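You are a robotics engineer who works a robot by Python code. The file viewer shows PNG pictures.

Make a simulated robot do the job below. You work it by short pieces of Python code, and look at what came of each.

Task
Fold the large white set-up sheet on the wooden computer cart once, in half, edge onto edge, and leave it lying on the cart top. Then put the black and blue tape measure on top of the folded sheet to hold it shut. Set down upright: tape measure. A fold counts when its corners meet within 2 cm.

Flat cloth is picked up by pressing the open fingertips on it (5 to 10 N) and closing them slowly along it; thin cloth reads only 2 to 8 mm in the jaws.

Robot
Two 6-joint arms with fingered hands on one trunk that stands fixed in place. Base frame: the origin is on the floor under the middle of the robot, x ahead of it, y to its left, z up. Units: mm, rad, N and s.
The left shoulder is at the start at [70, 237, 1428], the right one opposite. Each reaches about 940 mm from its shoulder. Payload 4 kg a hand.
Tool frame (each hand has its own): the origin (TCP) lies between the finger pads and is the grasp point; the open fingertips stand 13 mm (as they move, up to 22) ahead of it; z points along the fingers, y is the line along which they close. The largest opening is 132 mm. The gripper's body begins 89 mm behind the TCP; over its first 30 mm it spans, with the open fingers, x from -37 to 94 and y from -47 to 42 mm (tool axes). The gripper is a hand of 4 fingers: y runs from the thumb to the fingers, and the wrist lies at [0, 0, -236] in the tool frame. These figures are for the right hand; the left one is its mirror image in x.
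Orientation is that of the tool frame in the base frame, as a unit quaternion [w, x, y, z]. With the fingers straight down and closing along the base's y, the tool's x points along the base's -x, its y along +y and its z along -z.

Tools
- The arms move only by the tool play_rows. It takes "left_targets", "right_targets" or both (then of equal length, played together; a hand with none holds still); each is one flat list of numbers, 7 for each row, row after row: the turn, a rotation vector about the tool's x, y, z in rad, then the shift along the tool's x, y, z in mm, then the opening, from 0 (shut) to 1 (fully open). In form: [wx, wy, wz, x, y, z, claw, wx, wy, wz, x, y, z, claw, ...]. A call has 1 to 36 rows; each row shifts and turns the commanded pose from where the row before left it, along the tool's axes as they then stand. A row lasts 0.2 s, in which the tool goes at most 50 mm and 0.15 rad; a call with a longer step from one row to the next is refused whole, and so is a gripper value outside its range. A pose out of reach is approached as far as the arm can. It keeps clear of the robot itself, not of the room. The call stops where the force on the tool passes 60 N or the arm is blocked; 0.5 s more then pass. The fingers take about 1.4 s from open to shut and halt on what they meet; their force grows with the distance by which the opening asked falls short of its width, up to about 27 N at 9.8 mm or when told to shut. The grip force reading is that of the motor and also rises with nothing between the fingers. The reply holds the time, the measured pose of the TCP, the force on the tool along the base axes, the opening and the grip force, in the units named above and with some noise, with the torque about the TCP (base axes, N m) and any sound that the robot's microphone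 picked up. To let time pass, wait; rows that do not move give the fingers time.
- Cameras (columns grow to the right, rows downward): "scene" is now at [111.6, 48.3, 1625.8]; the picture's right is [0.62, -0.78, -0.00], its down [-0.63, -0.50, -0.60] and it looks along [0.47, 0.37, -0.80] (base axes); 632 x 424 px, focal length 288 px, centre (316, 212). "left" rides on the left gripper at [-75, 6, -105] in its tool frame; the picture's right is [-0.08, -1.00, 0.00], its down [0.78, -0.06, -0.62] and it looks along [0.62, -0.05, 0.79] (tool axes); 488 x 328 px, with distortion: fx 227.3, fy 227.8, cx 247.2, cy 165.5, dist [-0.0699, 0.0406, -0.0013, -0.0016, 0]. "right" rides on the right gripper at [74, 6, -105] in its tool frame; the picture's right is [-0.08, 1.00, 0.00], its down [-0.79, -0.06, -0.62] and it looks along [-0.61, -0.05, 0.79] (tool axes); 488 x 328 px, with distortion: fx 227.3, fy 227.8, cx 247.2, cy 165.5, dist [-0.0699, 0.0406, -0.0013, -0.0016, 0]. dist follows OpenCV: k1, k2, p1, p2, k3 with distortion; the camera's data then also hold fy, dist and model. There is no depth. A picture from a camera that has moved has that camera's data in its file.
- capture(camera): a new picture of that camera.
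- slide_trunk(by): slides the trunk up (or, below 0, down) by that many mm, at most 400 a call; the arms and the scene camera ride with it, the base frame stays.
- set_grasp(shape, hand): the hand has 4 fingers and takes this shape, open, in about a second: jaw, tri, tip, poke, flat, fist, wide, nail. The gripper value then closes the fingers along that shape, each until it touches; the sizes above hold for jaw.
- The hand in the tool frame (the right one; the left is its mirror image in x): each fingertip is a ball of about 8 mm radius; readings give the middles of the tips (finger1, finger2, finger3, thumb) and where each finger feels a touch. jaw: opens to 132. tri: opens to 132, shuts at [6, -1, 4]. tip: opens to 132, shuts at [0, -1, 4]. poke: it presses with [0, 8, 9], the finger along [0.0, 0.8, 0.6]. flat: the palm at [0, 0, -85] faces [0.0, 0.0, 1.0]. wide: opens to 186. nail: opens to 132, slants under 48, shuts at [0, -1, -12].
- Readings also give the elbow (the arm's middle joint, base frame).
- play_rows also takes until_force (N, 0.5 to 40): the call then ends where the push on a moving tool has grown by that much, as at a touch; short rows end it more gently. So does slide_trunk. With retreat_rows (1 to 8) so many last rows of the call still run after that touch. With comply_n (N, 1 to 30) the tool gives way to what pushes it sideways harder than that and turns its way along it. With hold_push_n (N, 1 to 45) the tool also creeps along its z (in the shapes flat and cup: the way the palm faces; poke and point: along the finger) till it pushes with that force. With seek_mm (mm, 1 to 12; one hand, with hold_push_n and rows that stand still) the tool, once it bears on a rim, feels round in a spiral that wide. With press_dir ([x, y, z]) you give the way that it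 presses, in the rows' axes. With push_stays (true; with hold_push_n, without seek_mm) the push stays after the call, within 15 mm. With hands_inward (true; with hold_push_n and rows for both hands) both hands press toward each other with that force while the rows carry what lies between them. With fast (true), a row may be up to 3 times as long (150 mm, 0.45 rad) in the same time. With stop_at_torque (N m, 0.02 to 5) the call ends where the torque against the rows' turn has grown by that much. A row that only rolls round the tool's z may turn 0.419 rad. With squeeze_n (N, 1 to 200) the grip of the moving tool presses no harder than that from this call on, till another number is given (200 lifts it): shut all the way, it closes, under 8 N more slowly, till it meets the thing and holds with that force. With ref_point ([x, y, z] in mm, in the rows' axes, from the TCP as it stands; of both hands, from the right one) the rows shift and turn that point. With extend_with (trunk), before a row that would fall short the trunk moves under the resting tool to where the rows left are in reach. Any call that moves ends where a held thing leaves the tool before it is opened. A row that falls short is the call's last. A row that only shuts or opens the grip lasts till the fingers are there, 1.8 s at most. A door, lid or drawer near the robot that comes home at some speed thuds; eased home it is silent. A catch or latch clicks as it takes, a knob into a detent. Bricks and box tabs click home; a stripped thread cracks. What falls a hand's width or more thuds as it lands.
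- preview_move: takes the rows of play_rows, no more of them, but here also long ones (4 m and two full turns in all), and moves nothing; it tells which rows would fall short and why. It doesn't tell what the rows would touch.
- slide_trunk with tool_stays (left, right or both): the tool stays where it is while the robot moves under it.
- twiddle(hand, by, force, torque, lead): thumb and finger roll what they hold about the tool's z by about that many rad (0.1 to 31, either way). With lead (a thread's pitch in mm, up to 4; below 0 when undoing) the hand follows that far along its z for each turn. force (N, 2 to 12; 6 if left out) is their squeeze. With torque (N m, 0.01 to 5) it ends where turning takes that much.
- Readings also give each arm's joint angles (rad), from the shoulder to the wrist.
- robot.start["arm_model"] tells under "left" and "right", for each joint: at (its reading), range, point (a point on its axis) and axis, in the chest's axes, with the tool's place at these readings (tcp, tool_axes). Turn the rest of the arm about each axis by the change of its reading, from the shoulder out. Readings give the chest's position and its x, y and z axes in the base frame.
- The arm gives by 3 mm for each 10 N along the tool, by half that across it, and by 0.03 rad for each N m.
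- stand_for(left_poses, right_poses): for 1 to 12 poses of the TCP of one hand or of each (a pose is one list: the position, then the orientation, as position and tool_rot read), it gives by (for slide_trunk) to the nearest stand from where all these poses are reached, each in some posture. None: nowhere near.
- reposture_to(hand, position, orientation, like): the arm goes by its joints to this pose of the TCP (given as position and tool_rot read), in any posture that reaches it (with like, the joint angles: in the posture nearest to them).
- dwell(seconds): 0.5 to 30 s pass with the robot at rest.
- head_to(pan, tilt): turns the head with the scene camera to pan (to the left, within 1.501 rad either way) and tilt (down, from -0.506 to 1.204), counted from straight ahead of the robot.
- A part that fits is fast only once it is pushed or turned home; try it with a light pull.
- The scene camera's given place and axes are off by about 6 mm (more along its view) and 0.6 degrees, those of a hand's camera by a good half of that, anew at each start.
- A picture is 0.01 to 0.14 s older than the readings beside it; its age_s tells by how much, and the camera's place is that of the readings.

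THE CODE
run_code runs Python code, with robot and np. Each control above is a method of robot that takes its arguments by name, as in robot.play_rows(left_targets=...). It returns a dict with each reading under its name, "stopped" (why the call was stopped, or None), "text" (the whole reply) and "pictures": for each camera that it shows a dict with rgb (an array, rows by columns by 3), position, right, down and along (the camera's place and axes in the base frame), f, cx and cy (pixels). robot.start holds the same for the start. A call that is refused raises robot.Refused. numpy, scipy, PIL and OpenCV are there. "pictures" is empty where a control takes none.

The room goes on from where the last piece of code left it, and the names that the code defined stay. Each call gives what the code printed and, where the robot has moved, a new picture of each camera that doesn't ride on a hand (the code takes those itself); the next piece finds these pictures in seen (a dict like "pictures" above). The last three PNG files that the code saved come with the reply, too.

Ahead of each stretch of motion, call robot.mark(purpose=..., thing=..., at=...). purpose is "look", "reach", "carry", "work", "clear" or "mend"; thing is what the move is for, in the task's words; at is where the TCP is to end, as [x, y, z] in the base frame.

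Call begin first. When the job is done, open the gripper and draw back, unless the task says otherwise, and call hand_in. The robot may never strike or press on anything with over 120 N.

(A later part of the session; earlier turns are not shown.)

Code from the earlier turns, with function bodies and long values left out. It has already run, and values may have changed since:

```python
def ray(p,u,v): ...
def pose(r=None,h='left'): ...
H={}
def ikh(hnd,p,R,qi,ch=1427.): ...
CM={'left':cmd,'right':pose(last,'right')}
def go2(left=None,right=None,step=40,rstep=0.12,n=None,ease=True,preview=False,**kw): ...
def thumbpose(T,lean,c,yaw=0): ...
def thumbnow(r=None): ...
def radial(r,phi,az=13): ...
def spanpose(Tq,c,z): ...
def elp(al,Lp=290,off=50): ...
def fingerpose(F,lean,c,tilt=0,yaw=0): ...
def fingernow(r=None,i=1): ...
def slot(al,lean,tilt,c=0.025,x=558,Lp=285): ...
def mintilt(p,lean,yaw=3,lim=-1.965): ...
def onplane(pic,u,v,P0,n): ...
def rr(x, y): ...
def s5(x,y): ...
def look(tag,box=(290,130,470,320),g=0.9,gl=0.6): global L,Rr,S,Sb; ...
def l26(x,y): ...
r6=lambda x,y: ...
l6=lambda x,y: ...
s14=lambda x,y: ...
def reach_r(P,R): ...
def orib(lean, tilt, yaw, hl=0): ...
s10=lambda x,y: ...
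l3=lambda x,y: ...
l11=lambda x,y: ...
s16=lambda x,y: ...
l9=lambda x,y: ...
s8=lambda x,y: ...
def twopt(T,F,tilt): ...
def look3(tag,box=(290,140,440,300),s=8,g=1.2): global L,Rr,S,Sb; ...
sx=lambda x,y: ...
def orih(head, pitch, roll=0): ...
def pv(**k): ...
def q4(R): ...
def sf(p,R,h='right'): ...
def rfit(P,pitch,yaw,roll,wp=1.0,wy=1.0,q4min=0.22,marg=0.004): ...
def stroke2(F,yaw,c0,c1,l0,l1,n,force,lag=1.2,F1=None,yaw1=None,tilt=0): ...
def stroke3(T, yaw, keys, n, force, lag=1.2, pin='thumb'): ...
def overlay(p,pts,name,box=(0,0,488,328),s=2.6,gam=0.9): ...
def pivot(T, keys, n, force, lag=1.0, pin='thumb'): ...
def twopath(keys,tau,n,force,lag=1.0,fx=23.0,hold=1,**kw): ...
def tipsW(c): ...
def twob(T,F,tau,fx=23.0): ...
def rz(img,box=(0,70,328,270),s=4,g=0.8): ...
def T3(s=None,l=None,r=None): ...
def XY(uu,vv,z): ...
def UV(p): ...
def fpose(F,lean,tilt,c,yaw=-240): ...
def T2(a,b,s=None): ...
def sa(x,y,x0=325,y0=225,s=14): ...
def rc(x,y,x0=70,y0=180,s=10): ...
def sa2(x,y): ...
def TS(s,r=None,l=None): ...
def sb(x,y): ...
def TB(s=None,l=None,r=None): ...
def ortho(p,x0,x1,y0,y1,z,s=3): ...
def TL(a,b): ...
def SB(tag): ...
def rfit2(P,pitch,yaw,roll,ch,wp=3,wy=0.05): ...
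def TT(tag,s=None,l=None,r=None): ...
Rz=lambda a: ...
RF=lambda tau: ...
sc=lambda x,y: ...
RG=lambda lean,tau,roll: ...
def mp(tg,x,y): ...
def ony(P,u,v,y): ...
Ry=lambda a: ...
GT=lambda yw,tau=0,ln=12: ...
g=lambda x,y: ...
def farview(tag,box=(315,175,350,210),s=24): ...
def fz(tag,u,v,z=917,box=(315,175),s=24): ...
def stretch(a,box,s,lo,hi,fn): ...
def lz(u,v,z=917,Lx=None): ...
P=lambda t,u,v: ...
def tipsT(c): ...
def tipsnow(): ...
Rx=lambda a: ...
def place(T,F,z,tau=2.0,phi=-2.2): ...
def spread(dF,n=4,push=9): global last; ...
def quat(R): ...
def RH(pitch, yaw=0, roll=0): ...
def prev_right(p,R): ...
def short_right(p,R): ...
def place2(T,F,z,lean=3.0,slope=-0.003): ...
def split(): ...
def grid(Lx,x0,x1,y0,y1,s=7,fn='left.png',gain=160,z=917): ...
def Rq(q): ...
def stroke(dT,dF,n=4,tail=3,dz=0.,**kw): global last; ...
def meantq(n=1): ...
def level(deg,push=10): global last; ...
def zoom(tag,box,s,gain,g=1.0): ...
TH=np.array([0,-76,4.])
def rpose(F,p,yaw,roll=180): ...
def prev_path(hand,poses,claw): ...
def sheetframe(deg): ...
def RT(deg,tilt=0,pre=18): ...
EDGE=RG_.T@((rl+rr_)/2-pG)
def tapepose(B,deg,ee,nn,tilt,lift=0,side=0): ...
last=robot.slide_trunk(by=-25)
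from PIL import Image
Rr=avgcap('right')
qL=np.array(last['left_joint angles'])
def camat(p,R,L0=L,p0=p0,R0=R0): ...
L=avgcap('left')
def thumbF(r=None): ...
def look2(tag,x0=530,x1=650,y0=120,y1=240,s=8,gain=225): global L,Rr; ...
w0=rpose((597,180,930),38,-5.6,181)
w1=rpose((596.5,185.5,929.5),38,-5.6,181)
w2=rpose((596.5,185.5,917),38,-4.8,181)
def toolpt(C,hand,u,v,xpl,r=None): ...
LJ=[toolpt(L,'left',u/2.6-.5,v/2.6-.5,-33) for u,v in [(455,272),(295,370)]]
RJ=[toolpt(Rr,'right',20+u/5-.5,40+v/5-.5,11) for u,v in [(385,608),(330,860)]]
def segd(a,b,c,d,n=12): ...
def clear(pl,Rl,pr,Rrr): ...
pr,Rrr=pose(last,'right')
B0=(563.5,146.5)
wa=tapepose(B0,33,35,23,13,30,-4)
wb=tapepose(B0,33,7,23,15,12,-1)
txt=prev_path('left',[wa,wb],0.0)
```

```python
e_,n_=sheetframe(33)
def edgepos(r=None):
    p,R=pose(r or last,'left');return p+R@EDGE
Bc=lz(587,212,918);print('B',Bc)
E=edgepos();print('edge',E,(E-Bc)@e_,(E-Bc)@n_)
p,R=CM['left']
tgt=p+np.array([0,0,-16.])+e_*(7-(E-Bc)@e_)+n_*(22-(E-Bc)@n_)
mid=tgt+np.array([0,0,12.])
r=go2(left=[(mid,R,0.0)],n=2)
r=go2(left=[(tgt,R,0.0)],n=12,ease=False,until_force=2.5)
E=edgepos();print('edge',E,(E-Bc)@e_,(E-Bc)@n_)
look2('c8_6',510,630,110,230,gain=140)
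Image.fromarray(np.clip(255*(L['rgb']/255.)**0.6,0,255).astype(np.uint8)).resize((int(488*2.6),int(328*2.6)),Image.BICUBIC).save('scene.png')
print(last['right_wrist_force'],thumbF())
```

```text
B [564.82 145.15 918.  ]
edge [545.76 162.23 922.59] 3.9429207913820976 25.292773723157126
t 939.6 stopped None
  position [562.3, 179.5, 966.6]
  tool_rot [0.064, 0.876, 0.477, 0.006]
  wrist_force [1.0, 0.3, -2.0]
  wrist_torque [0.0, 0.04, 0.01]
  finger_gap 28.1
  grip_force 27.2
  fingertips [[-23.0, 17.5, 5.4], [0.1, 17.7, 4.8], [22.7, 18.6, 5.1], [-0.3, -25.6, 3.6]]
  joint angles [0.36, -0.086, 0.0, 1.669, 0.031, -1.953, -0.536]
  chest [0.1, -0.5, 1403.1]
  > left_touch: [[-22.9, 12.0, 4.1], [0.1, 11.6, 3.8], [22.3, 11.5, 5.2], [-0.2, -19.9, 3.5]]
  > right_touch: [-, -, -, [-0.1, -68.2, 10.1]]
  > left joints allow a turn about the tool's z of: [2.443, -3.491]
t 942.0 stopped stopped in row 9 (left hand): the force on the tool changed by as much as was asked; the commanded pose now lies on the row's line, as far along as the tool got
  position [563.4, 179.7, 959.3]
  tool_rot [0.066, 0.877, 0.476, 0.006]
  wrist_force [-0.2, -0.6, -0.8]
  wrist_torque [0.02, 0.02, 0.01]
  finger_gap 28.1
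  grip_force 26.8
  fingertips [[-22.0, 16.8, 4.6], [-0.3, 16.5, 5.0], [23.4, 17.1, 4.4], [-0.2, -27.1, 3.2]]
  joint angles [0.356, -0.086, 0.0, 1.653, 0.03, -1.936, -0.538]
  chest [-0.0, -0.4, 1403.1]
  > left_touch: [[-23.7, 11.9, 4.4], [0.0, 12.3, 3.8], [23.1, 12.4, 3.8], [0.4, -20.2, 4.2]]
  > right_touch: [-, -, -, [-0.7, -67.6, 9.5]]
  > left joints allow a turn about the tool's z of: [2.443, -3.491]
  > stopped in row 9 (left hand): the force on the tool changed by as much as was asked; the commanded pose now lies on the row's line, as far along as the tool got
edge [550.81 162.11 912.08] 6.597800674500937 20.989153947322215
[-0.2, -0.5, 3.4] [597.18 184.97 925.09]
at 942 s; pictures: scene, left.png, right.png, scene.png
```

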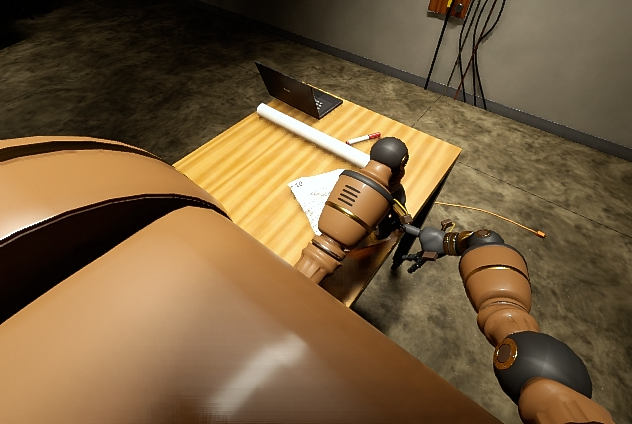

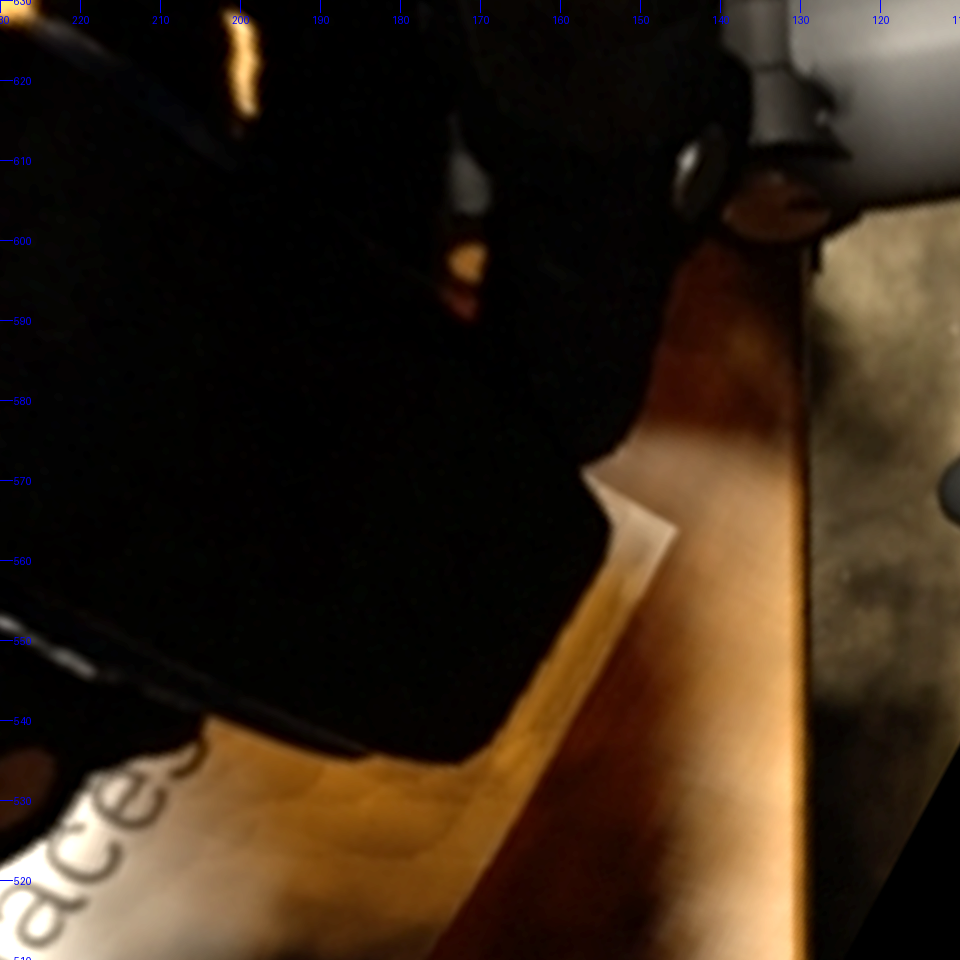

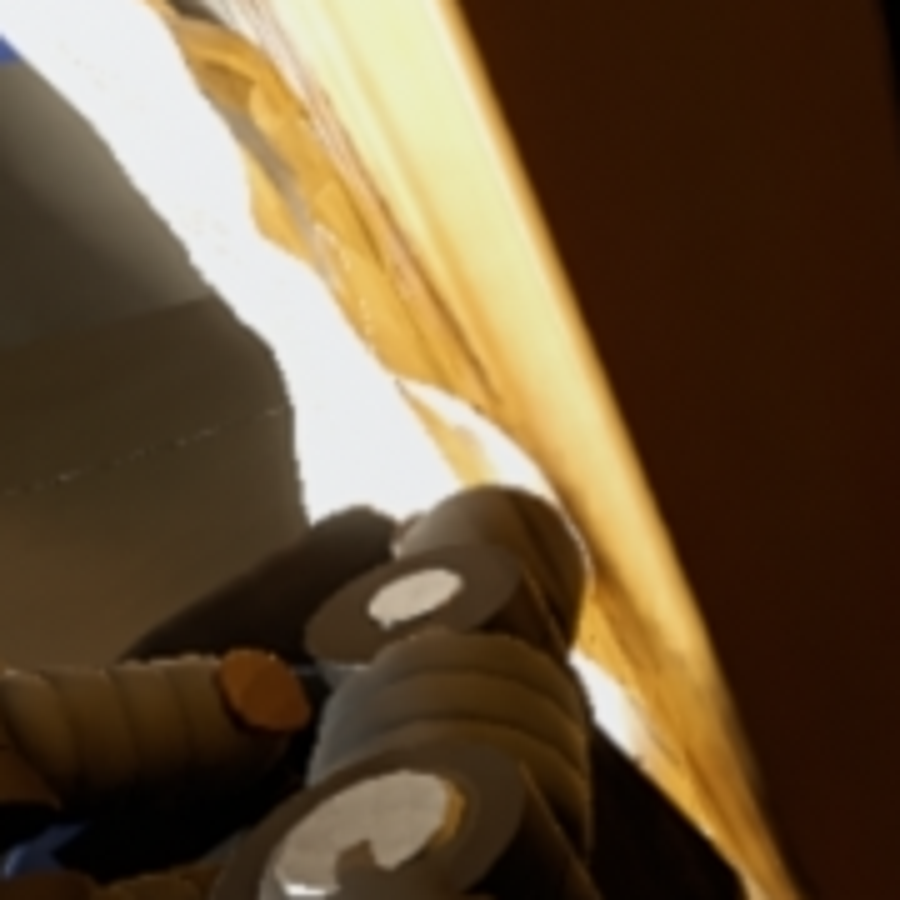

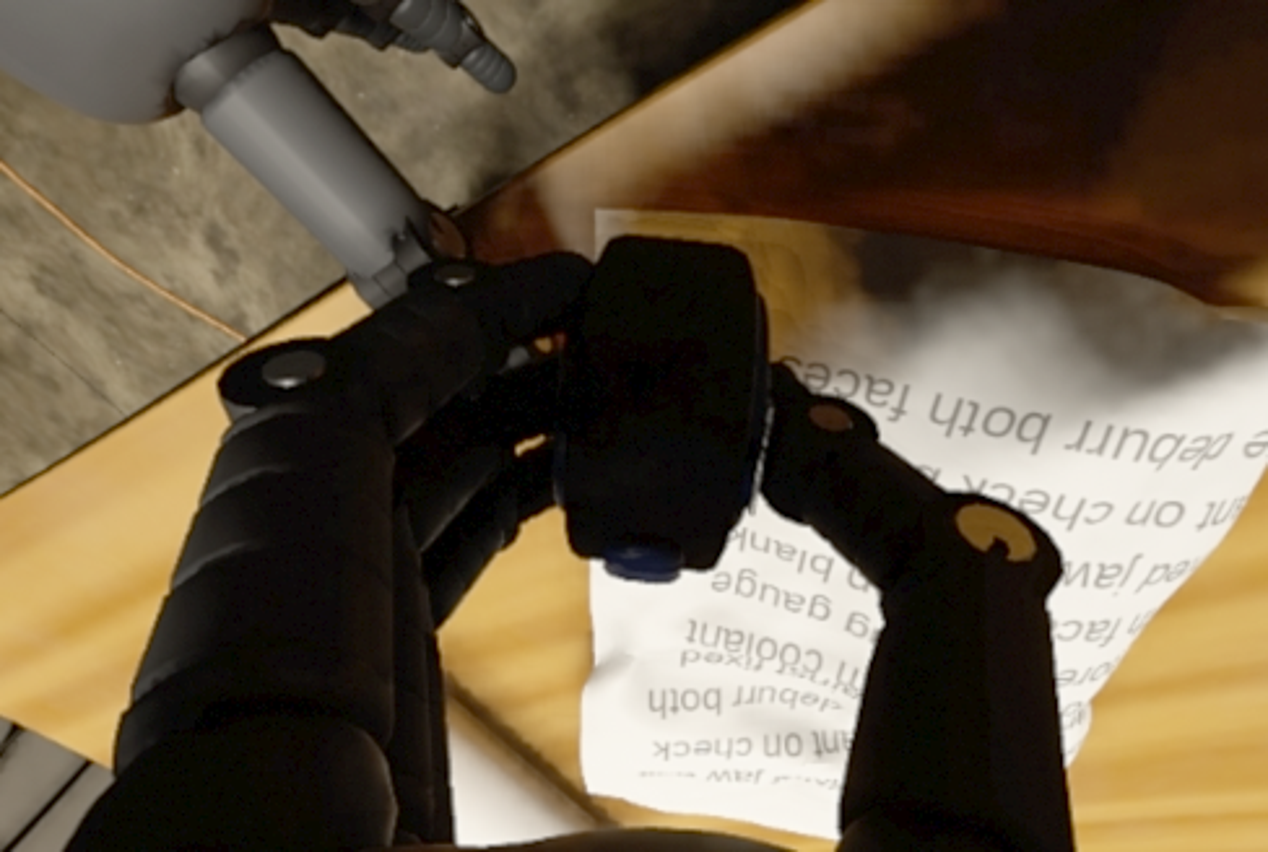

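```python
p,R=CM['left']
r=go2(left=[(p+[0,0,-1.3],R,0.0)],n=3)
print('right force',last['right_wrist_force'],thumbF())
CM['right']=pose(last,'right')
qR=np.array(last['right_joint angles'])
F0=CM['right'][0]+CM['right'][1]@TH;print(F0)
for d,nn,yaw in [(0,0,-4.8),(13,1,-7),(26,2.5,-9),(38,4.5,-11)]:
    F=F0-d*e_+nn*n_;w=rpose(F,38,yaw,181);q,err=ikh('right',*w,qR,ch=1403);print(F.round(1),err,q.round(2),q[1]+0.06+0.3*q[0])
```

```text
t 942.8 stopped None
  position [563.0, 179.3, 961.6]
  tool_rot [0.065, 0.877, 0.476, 0.005]
  wrist_force [0.4, 0.6, 1.8]
  wrist_torque [0.02, 0.14, -0.07]
  finger_gap 28.1
  grip_force 27.1
  fingertips [[-22.0, 16.8, 4.6], [-0.3, 16.5, 5.0], [23.4, 17.1, 4.4], [-0.2, -27.1, 3.2]]
  joint angles [0.356, -0.086, 0.0, 1.651, 0.03, -1.934, -0.536]
  chest [-0.0, -0.1, 1403.2]
  > left_touch: [[-23.3, 11.8, 3.8], [0.3, 12.7, 3.9], [23.0, 11.5, 3.8], [0.9, -19.1, 4.6]]
  > left joints allow a turn about the tool's z of: [2.443, -3.491]
right force [0.4, 0.6, 2.3] [598.15 185.28 924.4 ]
[598.33 185.71 925.1 ]
[598.3 185.7 925.1] 5.8637037923752926e-12 [ 0.74 -0.28  0.    0.42  0.76 -1.19  1.38] 0.00454096411154592
[590.4 175.3 925.1] 1.0952539426994243e-11 [ 0.72 -0.26  0.    0.45  0.76 -1.25  1.37] 0.012400151202711929
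[582.1 165.3 925.1] 5.221644004160367e-13 [ 0.7  -0.25  0.    0.5   0.75 -1.3   1.35] 0.017158976630156253
[573.9 156.3 925.1] 2.166897113369654e-12 [ 0.69 -0.24  0.    0.53  0.74 -1.35  1.34] 0.022505704288760003
at 943 s; pictures: scene
```

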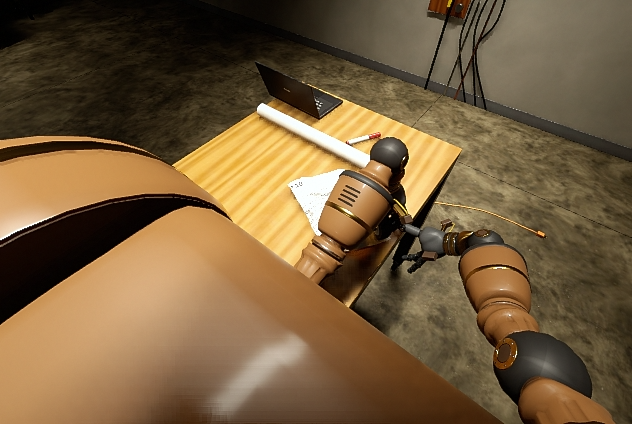

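```python
def rdrag(dvec,yaw,n=7,push=2.5,roll=181,pitch=38):
    CM['right']=pose(last,'right')
    F=CM['right'][0]+CM['right'][1]@TH+dvec
    w=rpose(F,pitch,yaw,roll)
    dn=[float(v) for v in CM['right'][1].T@np.array([0,0,-1.])]
    r=go2(right=[(*w,1.0)],n=n,ease=False,hold_push_n=push,press_dir=dn,squeeze_n=3)
    print('F',thumbF().round(1),'left force',r['left_wrist_force'])
    return r
def look3(tag,gain=140):
    look2(tag,510,630,110,230,gain=gain)
    Image.fromarray(np.clip(255*(L['rgb']/255.)**0.6,0,255).astype(np.uint8)).resize((int(488*2.6),int(328*2.6)),Image.BICUBIC).save('scene.png')
robot.mark(purpose='work',thing='set-up sheet, lower corner drawn under the upper corner',at=[float(v) for v in rpose((574,156,925),38,-11,181)[0]])
r=rdrag(-13*e_+1*n_,-7)
look3('c8_7')
```

```text
t 944.7 stopped None
  position [595.2, 125.6, 866.6]
  tool_rot [-0.438, 0.897, 0.046, -0.031]
  wrist_force [0.7, 0.9, 2.5]
  wrist_torque [0.09, 0.02, -0.03]
  finger_gap 131.1
  grip_force 0.1
  fingertips [[23.2, 103.5, -12.4], [0.4, 74.2, 5.5], [-23.0, 102.9, -11.8], [-0.5, -75.3, 2.6]]
  joint angles [0.719, -0.265, 0.0, 0.461, 0.754, -1.251, 1.372]
  chest [-0.0, -0.1, 1403.1]
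  > left_touch: [[-22.3, 11.9, 3.7], [0.5, 12.2, 4.2], [22.3, 12.3, 4.7], [-0.3, -19.9, 4.5]]
  > right joints allow a turn about the tool's z of: [1.571, -4.363]
F [590.3 173.7 924.4] left force [0.1, -0.1, 3.0]
at 945 s; pictures: scene, left.png, right.png, scene.png
```

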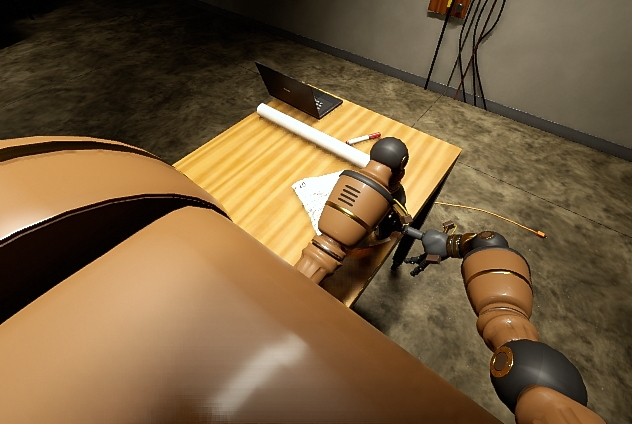

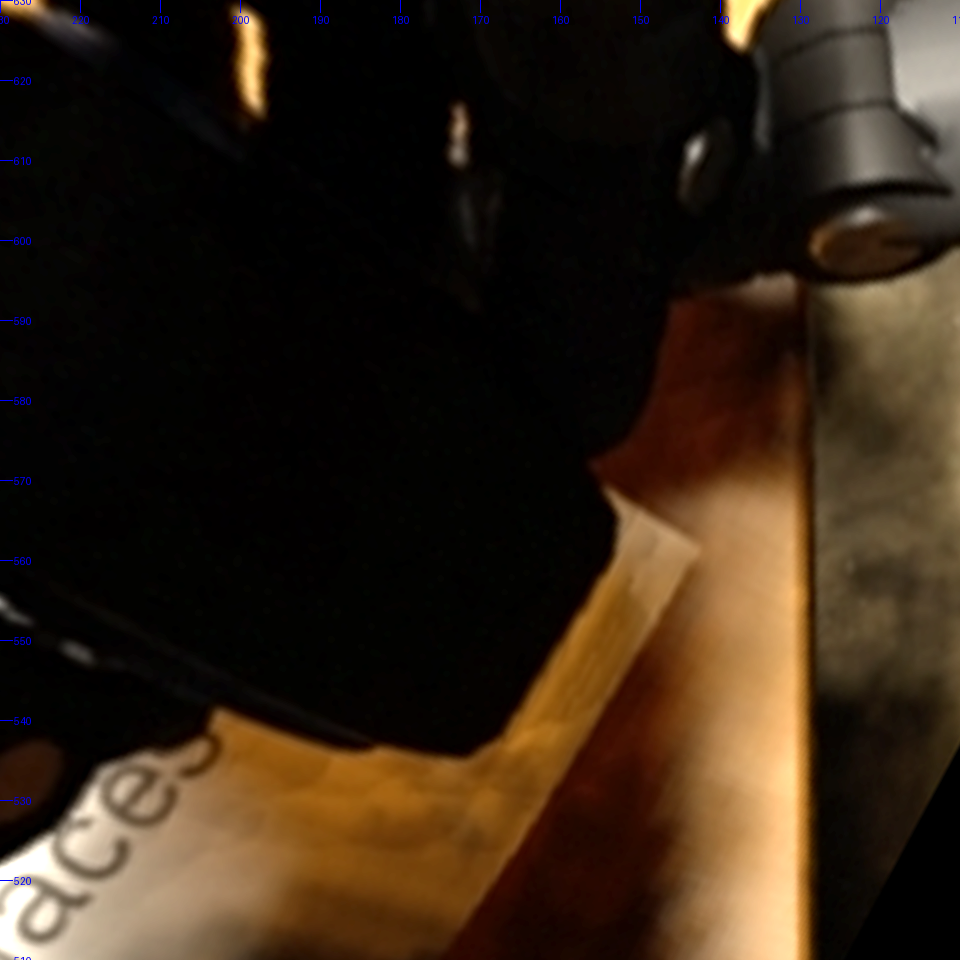

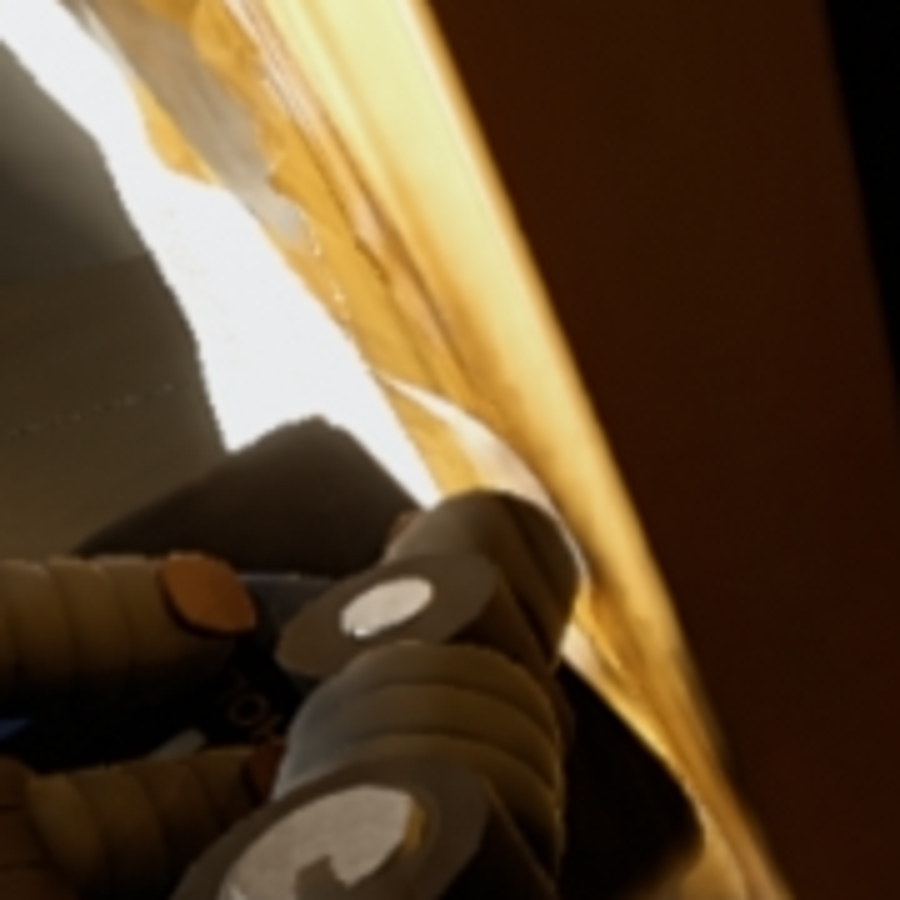

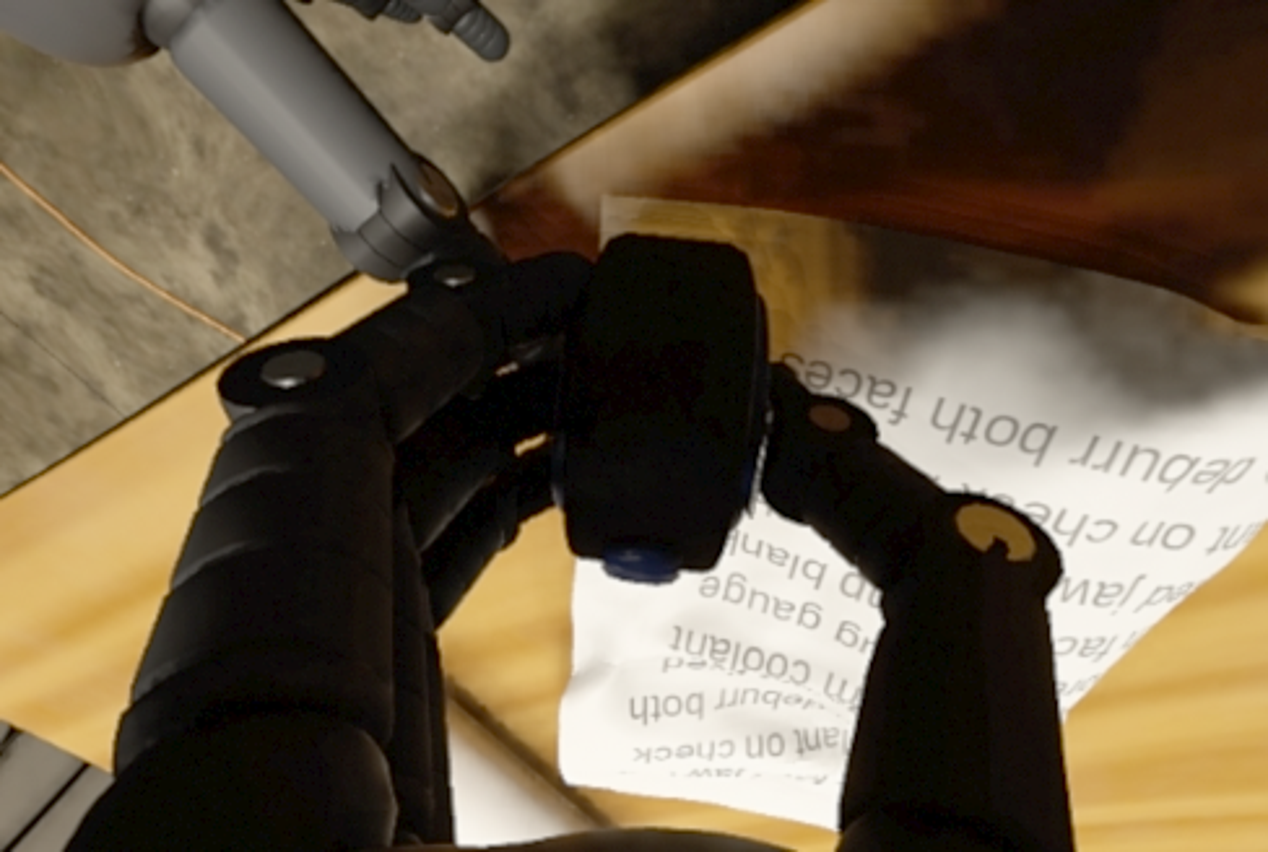

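```python
print('B',lz(603,197,917),'header corner',lz(563,783,917),lz(563,783,925))
p,R=CM['left']
r=go2(left=[(p+[0,0,-0.8],R,0.0)],n=2)
r=rdrag(-13*e_+0.5*n_,-9,n=4)
look3('c8_8')
```

```text
B [561.67 142.91 917.  ] header corner [741.79 402.24 917.  ] [730.13 387.65 925.  ]
t 945.6 stopped None
  position [562.6, 179.7, 961.5]
  tool_rot [0.066, 0.876, 0.477, 0.003]
  wrist_force [0.7, -0.1, 3.6]
  wrist_torque [-0.02, 0.11, 0.01]
  finger_gap 28.1
  grip_force 27.1
  fingertips [[-22.0, 16.8, 4.6], [-0.3, 16.5, 5.0], [23.4, 17.1, 4.4], [0.5, -25.2, 3.1]]
  joint angles [0.354, -0.084, 0.0, 1.653, 0.035, -1.934, -0.536]
  chest [-0.1, -0.3, 1403.1]
  > left_touch: [[-22.8, 11.9, 4.4], [-0.2, 12.4, 3.8], [23.2, 12.2, 4.2], [0.5, -20.3, 3.5]]
  > left joints allow a turn about the tool's z of: [2.443, -3.491]
t 946.9 stopped None
  position [588.7, 115.8, 868.4]
  tool_rot [-0.436, 0.897, 0.062, -0.035]
  wrist_force [0.7, 1.4, 3.8]
  wrist_torque [0.13, 0.1, -0.05]
  finger_gap 131.8
  grip_force 0.0
  fingertips [[23.2, 103.5, -12.4], [0.4, 74.2, 5.5], [-23.0, 102.9, -11.8], [-0.1, -74.0, 4.3]]
  joint angles [0.686, -0.253, 0.0, 0.531, 0.744, -1.306, 1.365]
  chest [-0.2, -0.3, 1403.1]
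  > left_touch: [[-24.2, 12.2, 3.2], [0.1, 11.8, 3.3], [23.6, 11.1, 3.8], [-0.1, -19.6, 3.3]]
  > right_touch: [-, -, -, [0.1, -66.7, 10.8]]
  > right joints allow a turn about the tool's z of: [1.571, -4.363]
F [582.1 164.4 924. ] left force [0.1, 0.1, 4.3]
at 947 s; pictures: scene, left.png, right.png, scene.png
```

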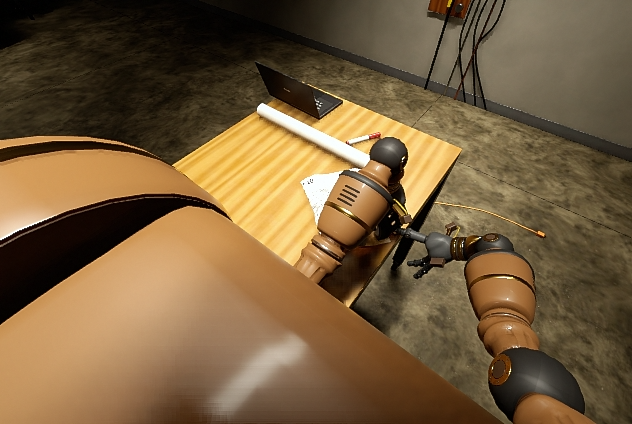

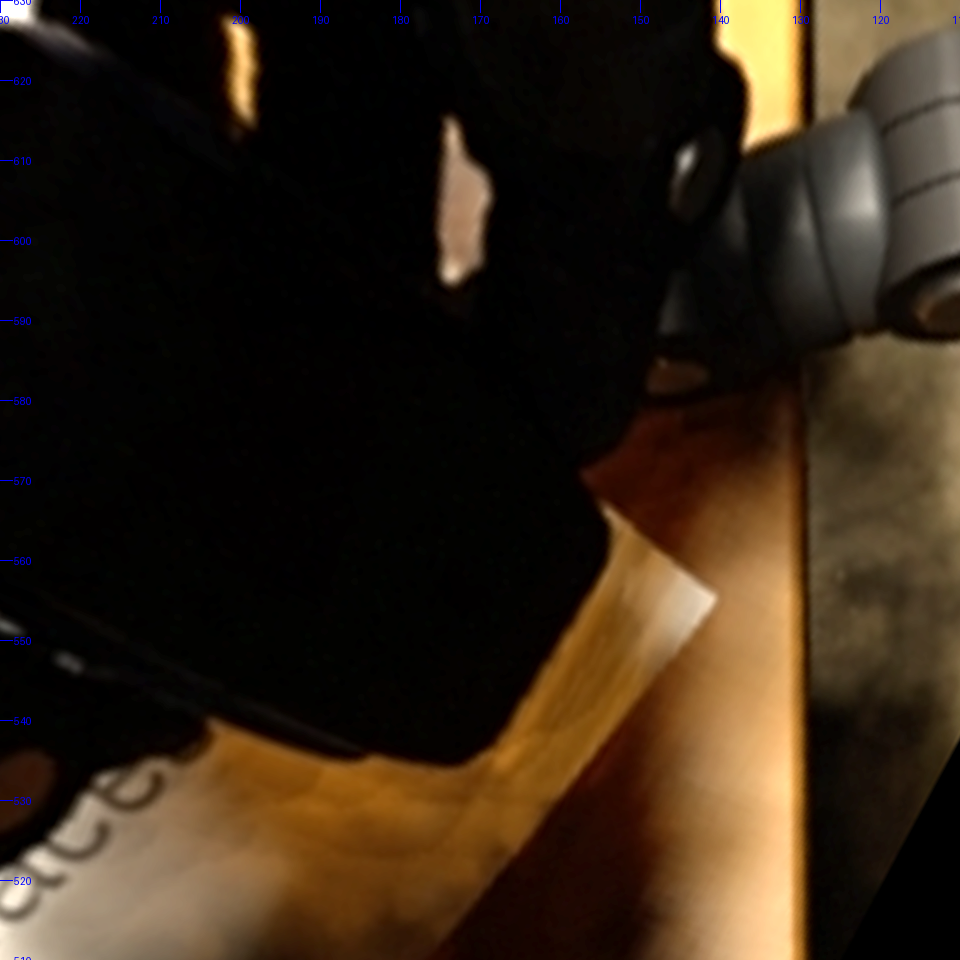

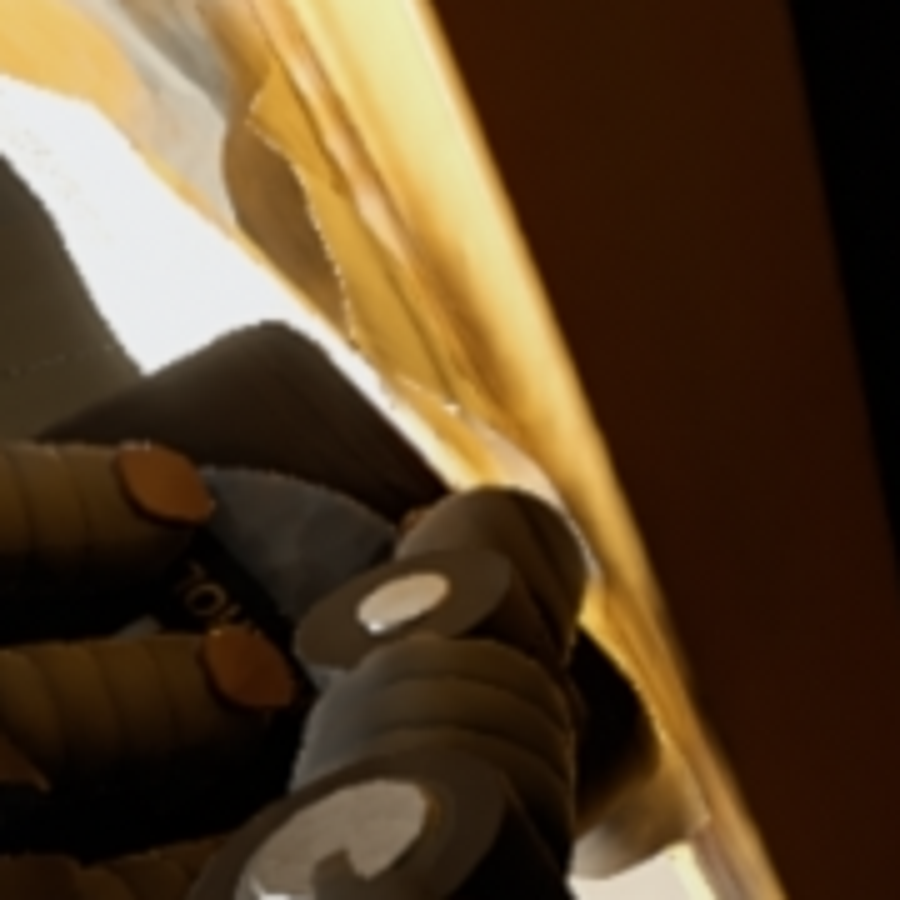

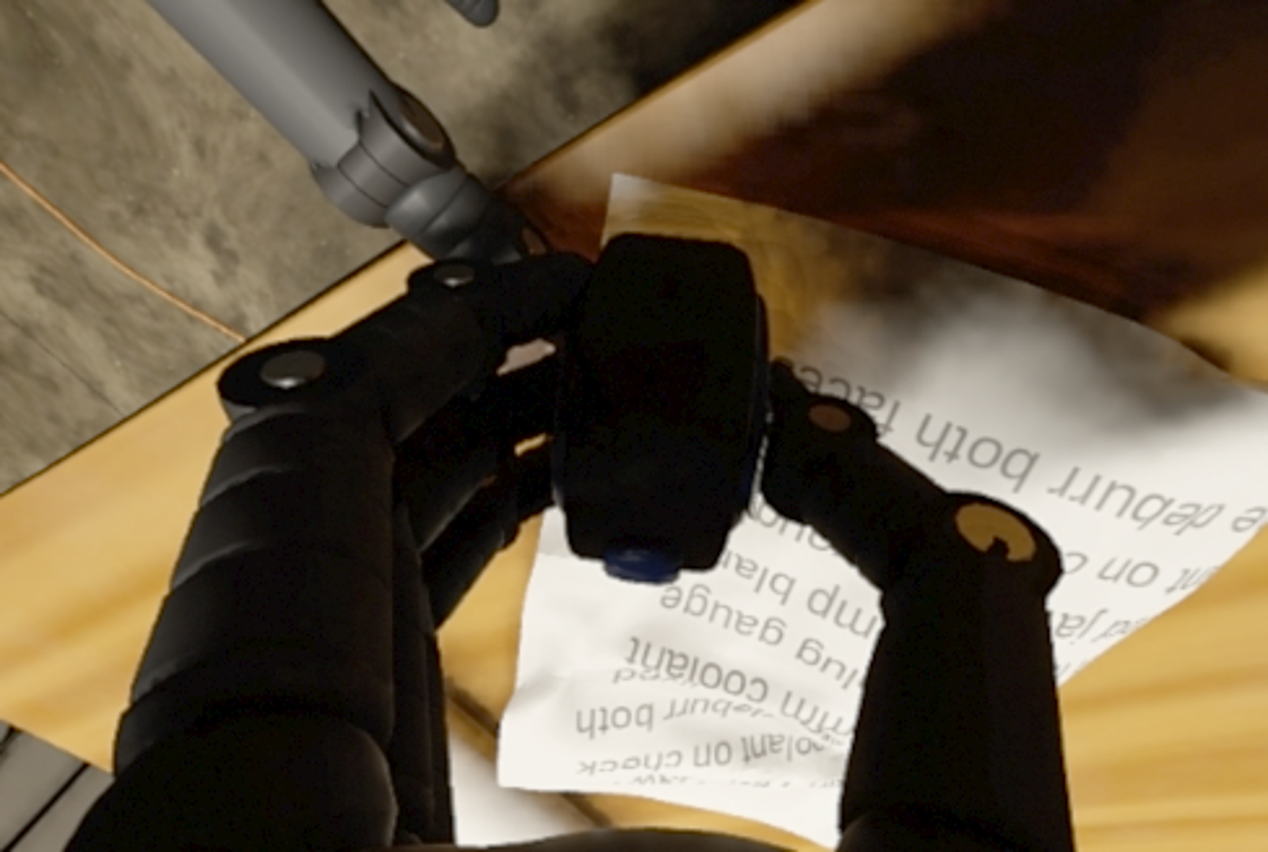

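```python
Bc=lz(613,174,919);print('B',Bc)
for z in (917,925,935,945,955):
    h=lz(499,786,z);print(z,h.round(0),np.linalg.norm(h-Bc).round(0))
Lp=H['c8_6l'];Bp=lz(596,209,917,Lp)
for z in (917,925,935,945):
    h=lz(584,791,z,Lp);print('before',z,h.round(0),np.linalg.norm(h-Bp).round(0))
a=np.hstack([H[k]['rgb'][:240,:240] for k in ('c8_6r','c8_7r','c8_8r')])
Image.fromarray(a).resize((720*2,480),Image.BICUBIC).save('right.png')
Image.fromarray(np.vstack([H[k]['rgb'][220:,140:340] for k in ('c8_6l','c8_8l')])).resize((1000,1080),Image.BICUBIC).save('left.png')
```

```text
B [555.07 140.21 919.  ]
917 [781. 397. 917.] 342.0
925 [767. 383. 925.] 322.0
935 [750. 365. 935.] 298.0
945 [733. 347. 945.] 274.0
955 [716. 329. 955.] 251.0
before 917 [735. 416. 917.] 320.0
before 925 [723. 400. 925.] 301.0
before 935 [709. 381. 935.] 278.0
before 945 [695. 362. 945.] 255.0
at 947 s; pictures: right.png, left.png
```

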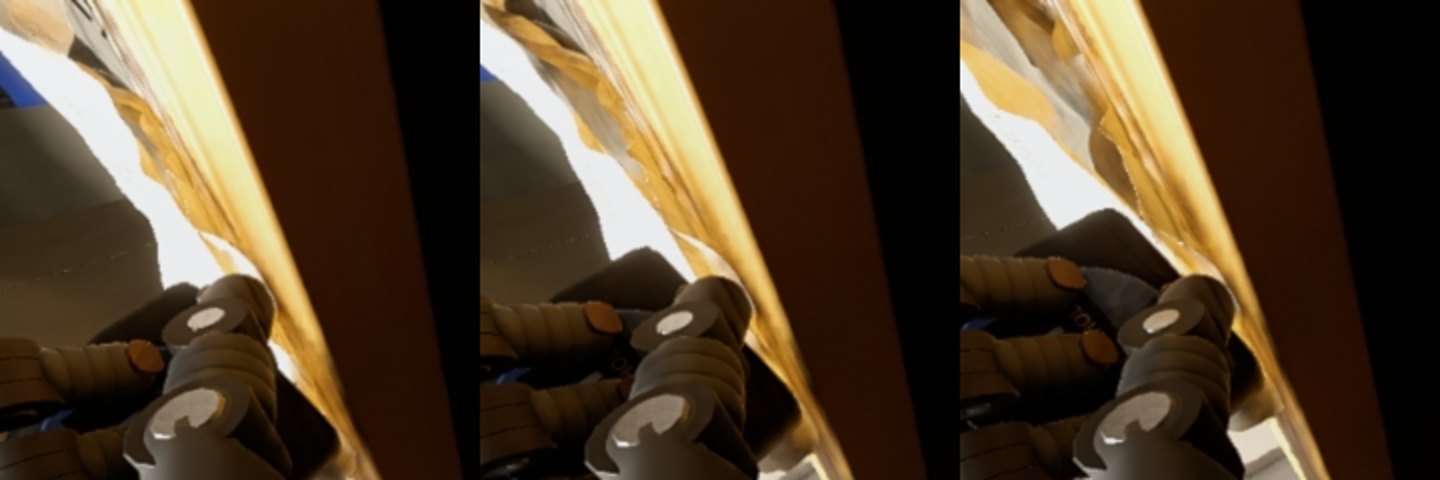

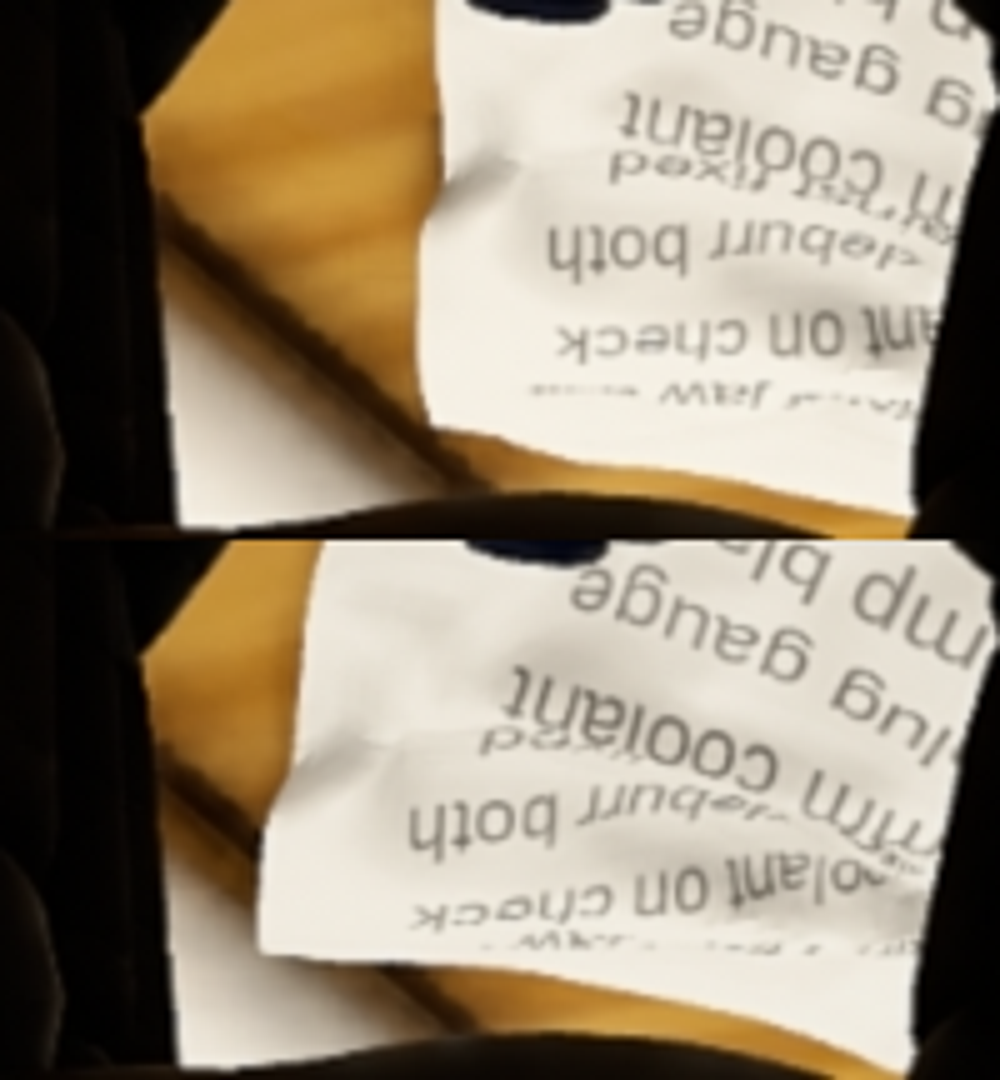

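```python
robot.mark(purpose='mend',thing='set-up sheet, turned back',at=[float(v) for v in rpose((596,184,925),38,-5.5,181)[0]])
F=CM['right'][0]+CM['right'][1]@TH
q,err=ikh('right',*rpose((595.5,185,925),38,-5.7,181),qR,ch=1403);print(err,q[1]+0.06+0.3*q[0])
r=rdrag(np.array([595.5,185,F[2]])-F,-5.7,n=8,push=2.3)
look3('c8_9')
```

```text
4.628372196889765e-13 0.00838767712468691
t 949.1 stopped None
  position [597.9, 134.9, 869.0]
  tool_rot [-0.437, 0.898, 0.039, -0.027]
  wrist_force [-1.1, -0.2, 2.2]
  wrist_torque [0.16, -0.01, 0.01]
  finger_gap 130.7
  grip_force 0.1
  fingertips [[23.2, 103.5, -12.4], [0.4, 74.2, 5.5], [-23.0, 102.9, -11.8], [-0.1, -74.0, 4.3]]
  joint angles [0.747, -0.276, 0.0, 0.412, 0.761, -1.21, 1.374]
  chest [-0.4, -0.4, 1403.1]
  > left_touch: [[-22.8, 11.6, 4.2], [0.4, 11.6, 3.4], [23.2, 11.7, 4.3], [0.4, -20.9, 4.6]]
  > right joints allow a turn about the tool's z of: [1.571, -4.363]
F [594.  183.8 924.6] left force [0.5, 0.1, 2.7]
at 949 s; pictures: scene, left.png, right.png, scene.png
```

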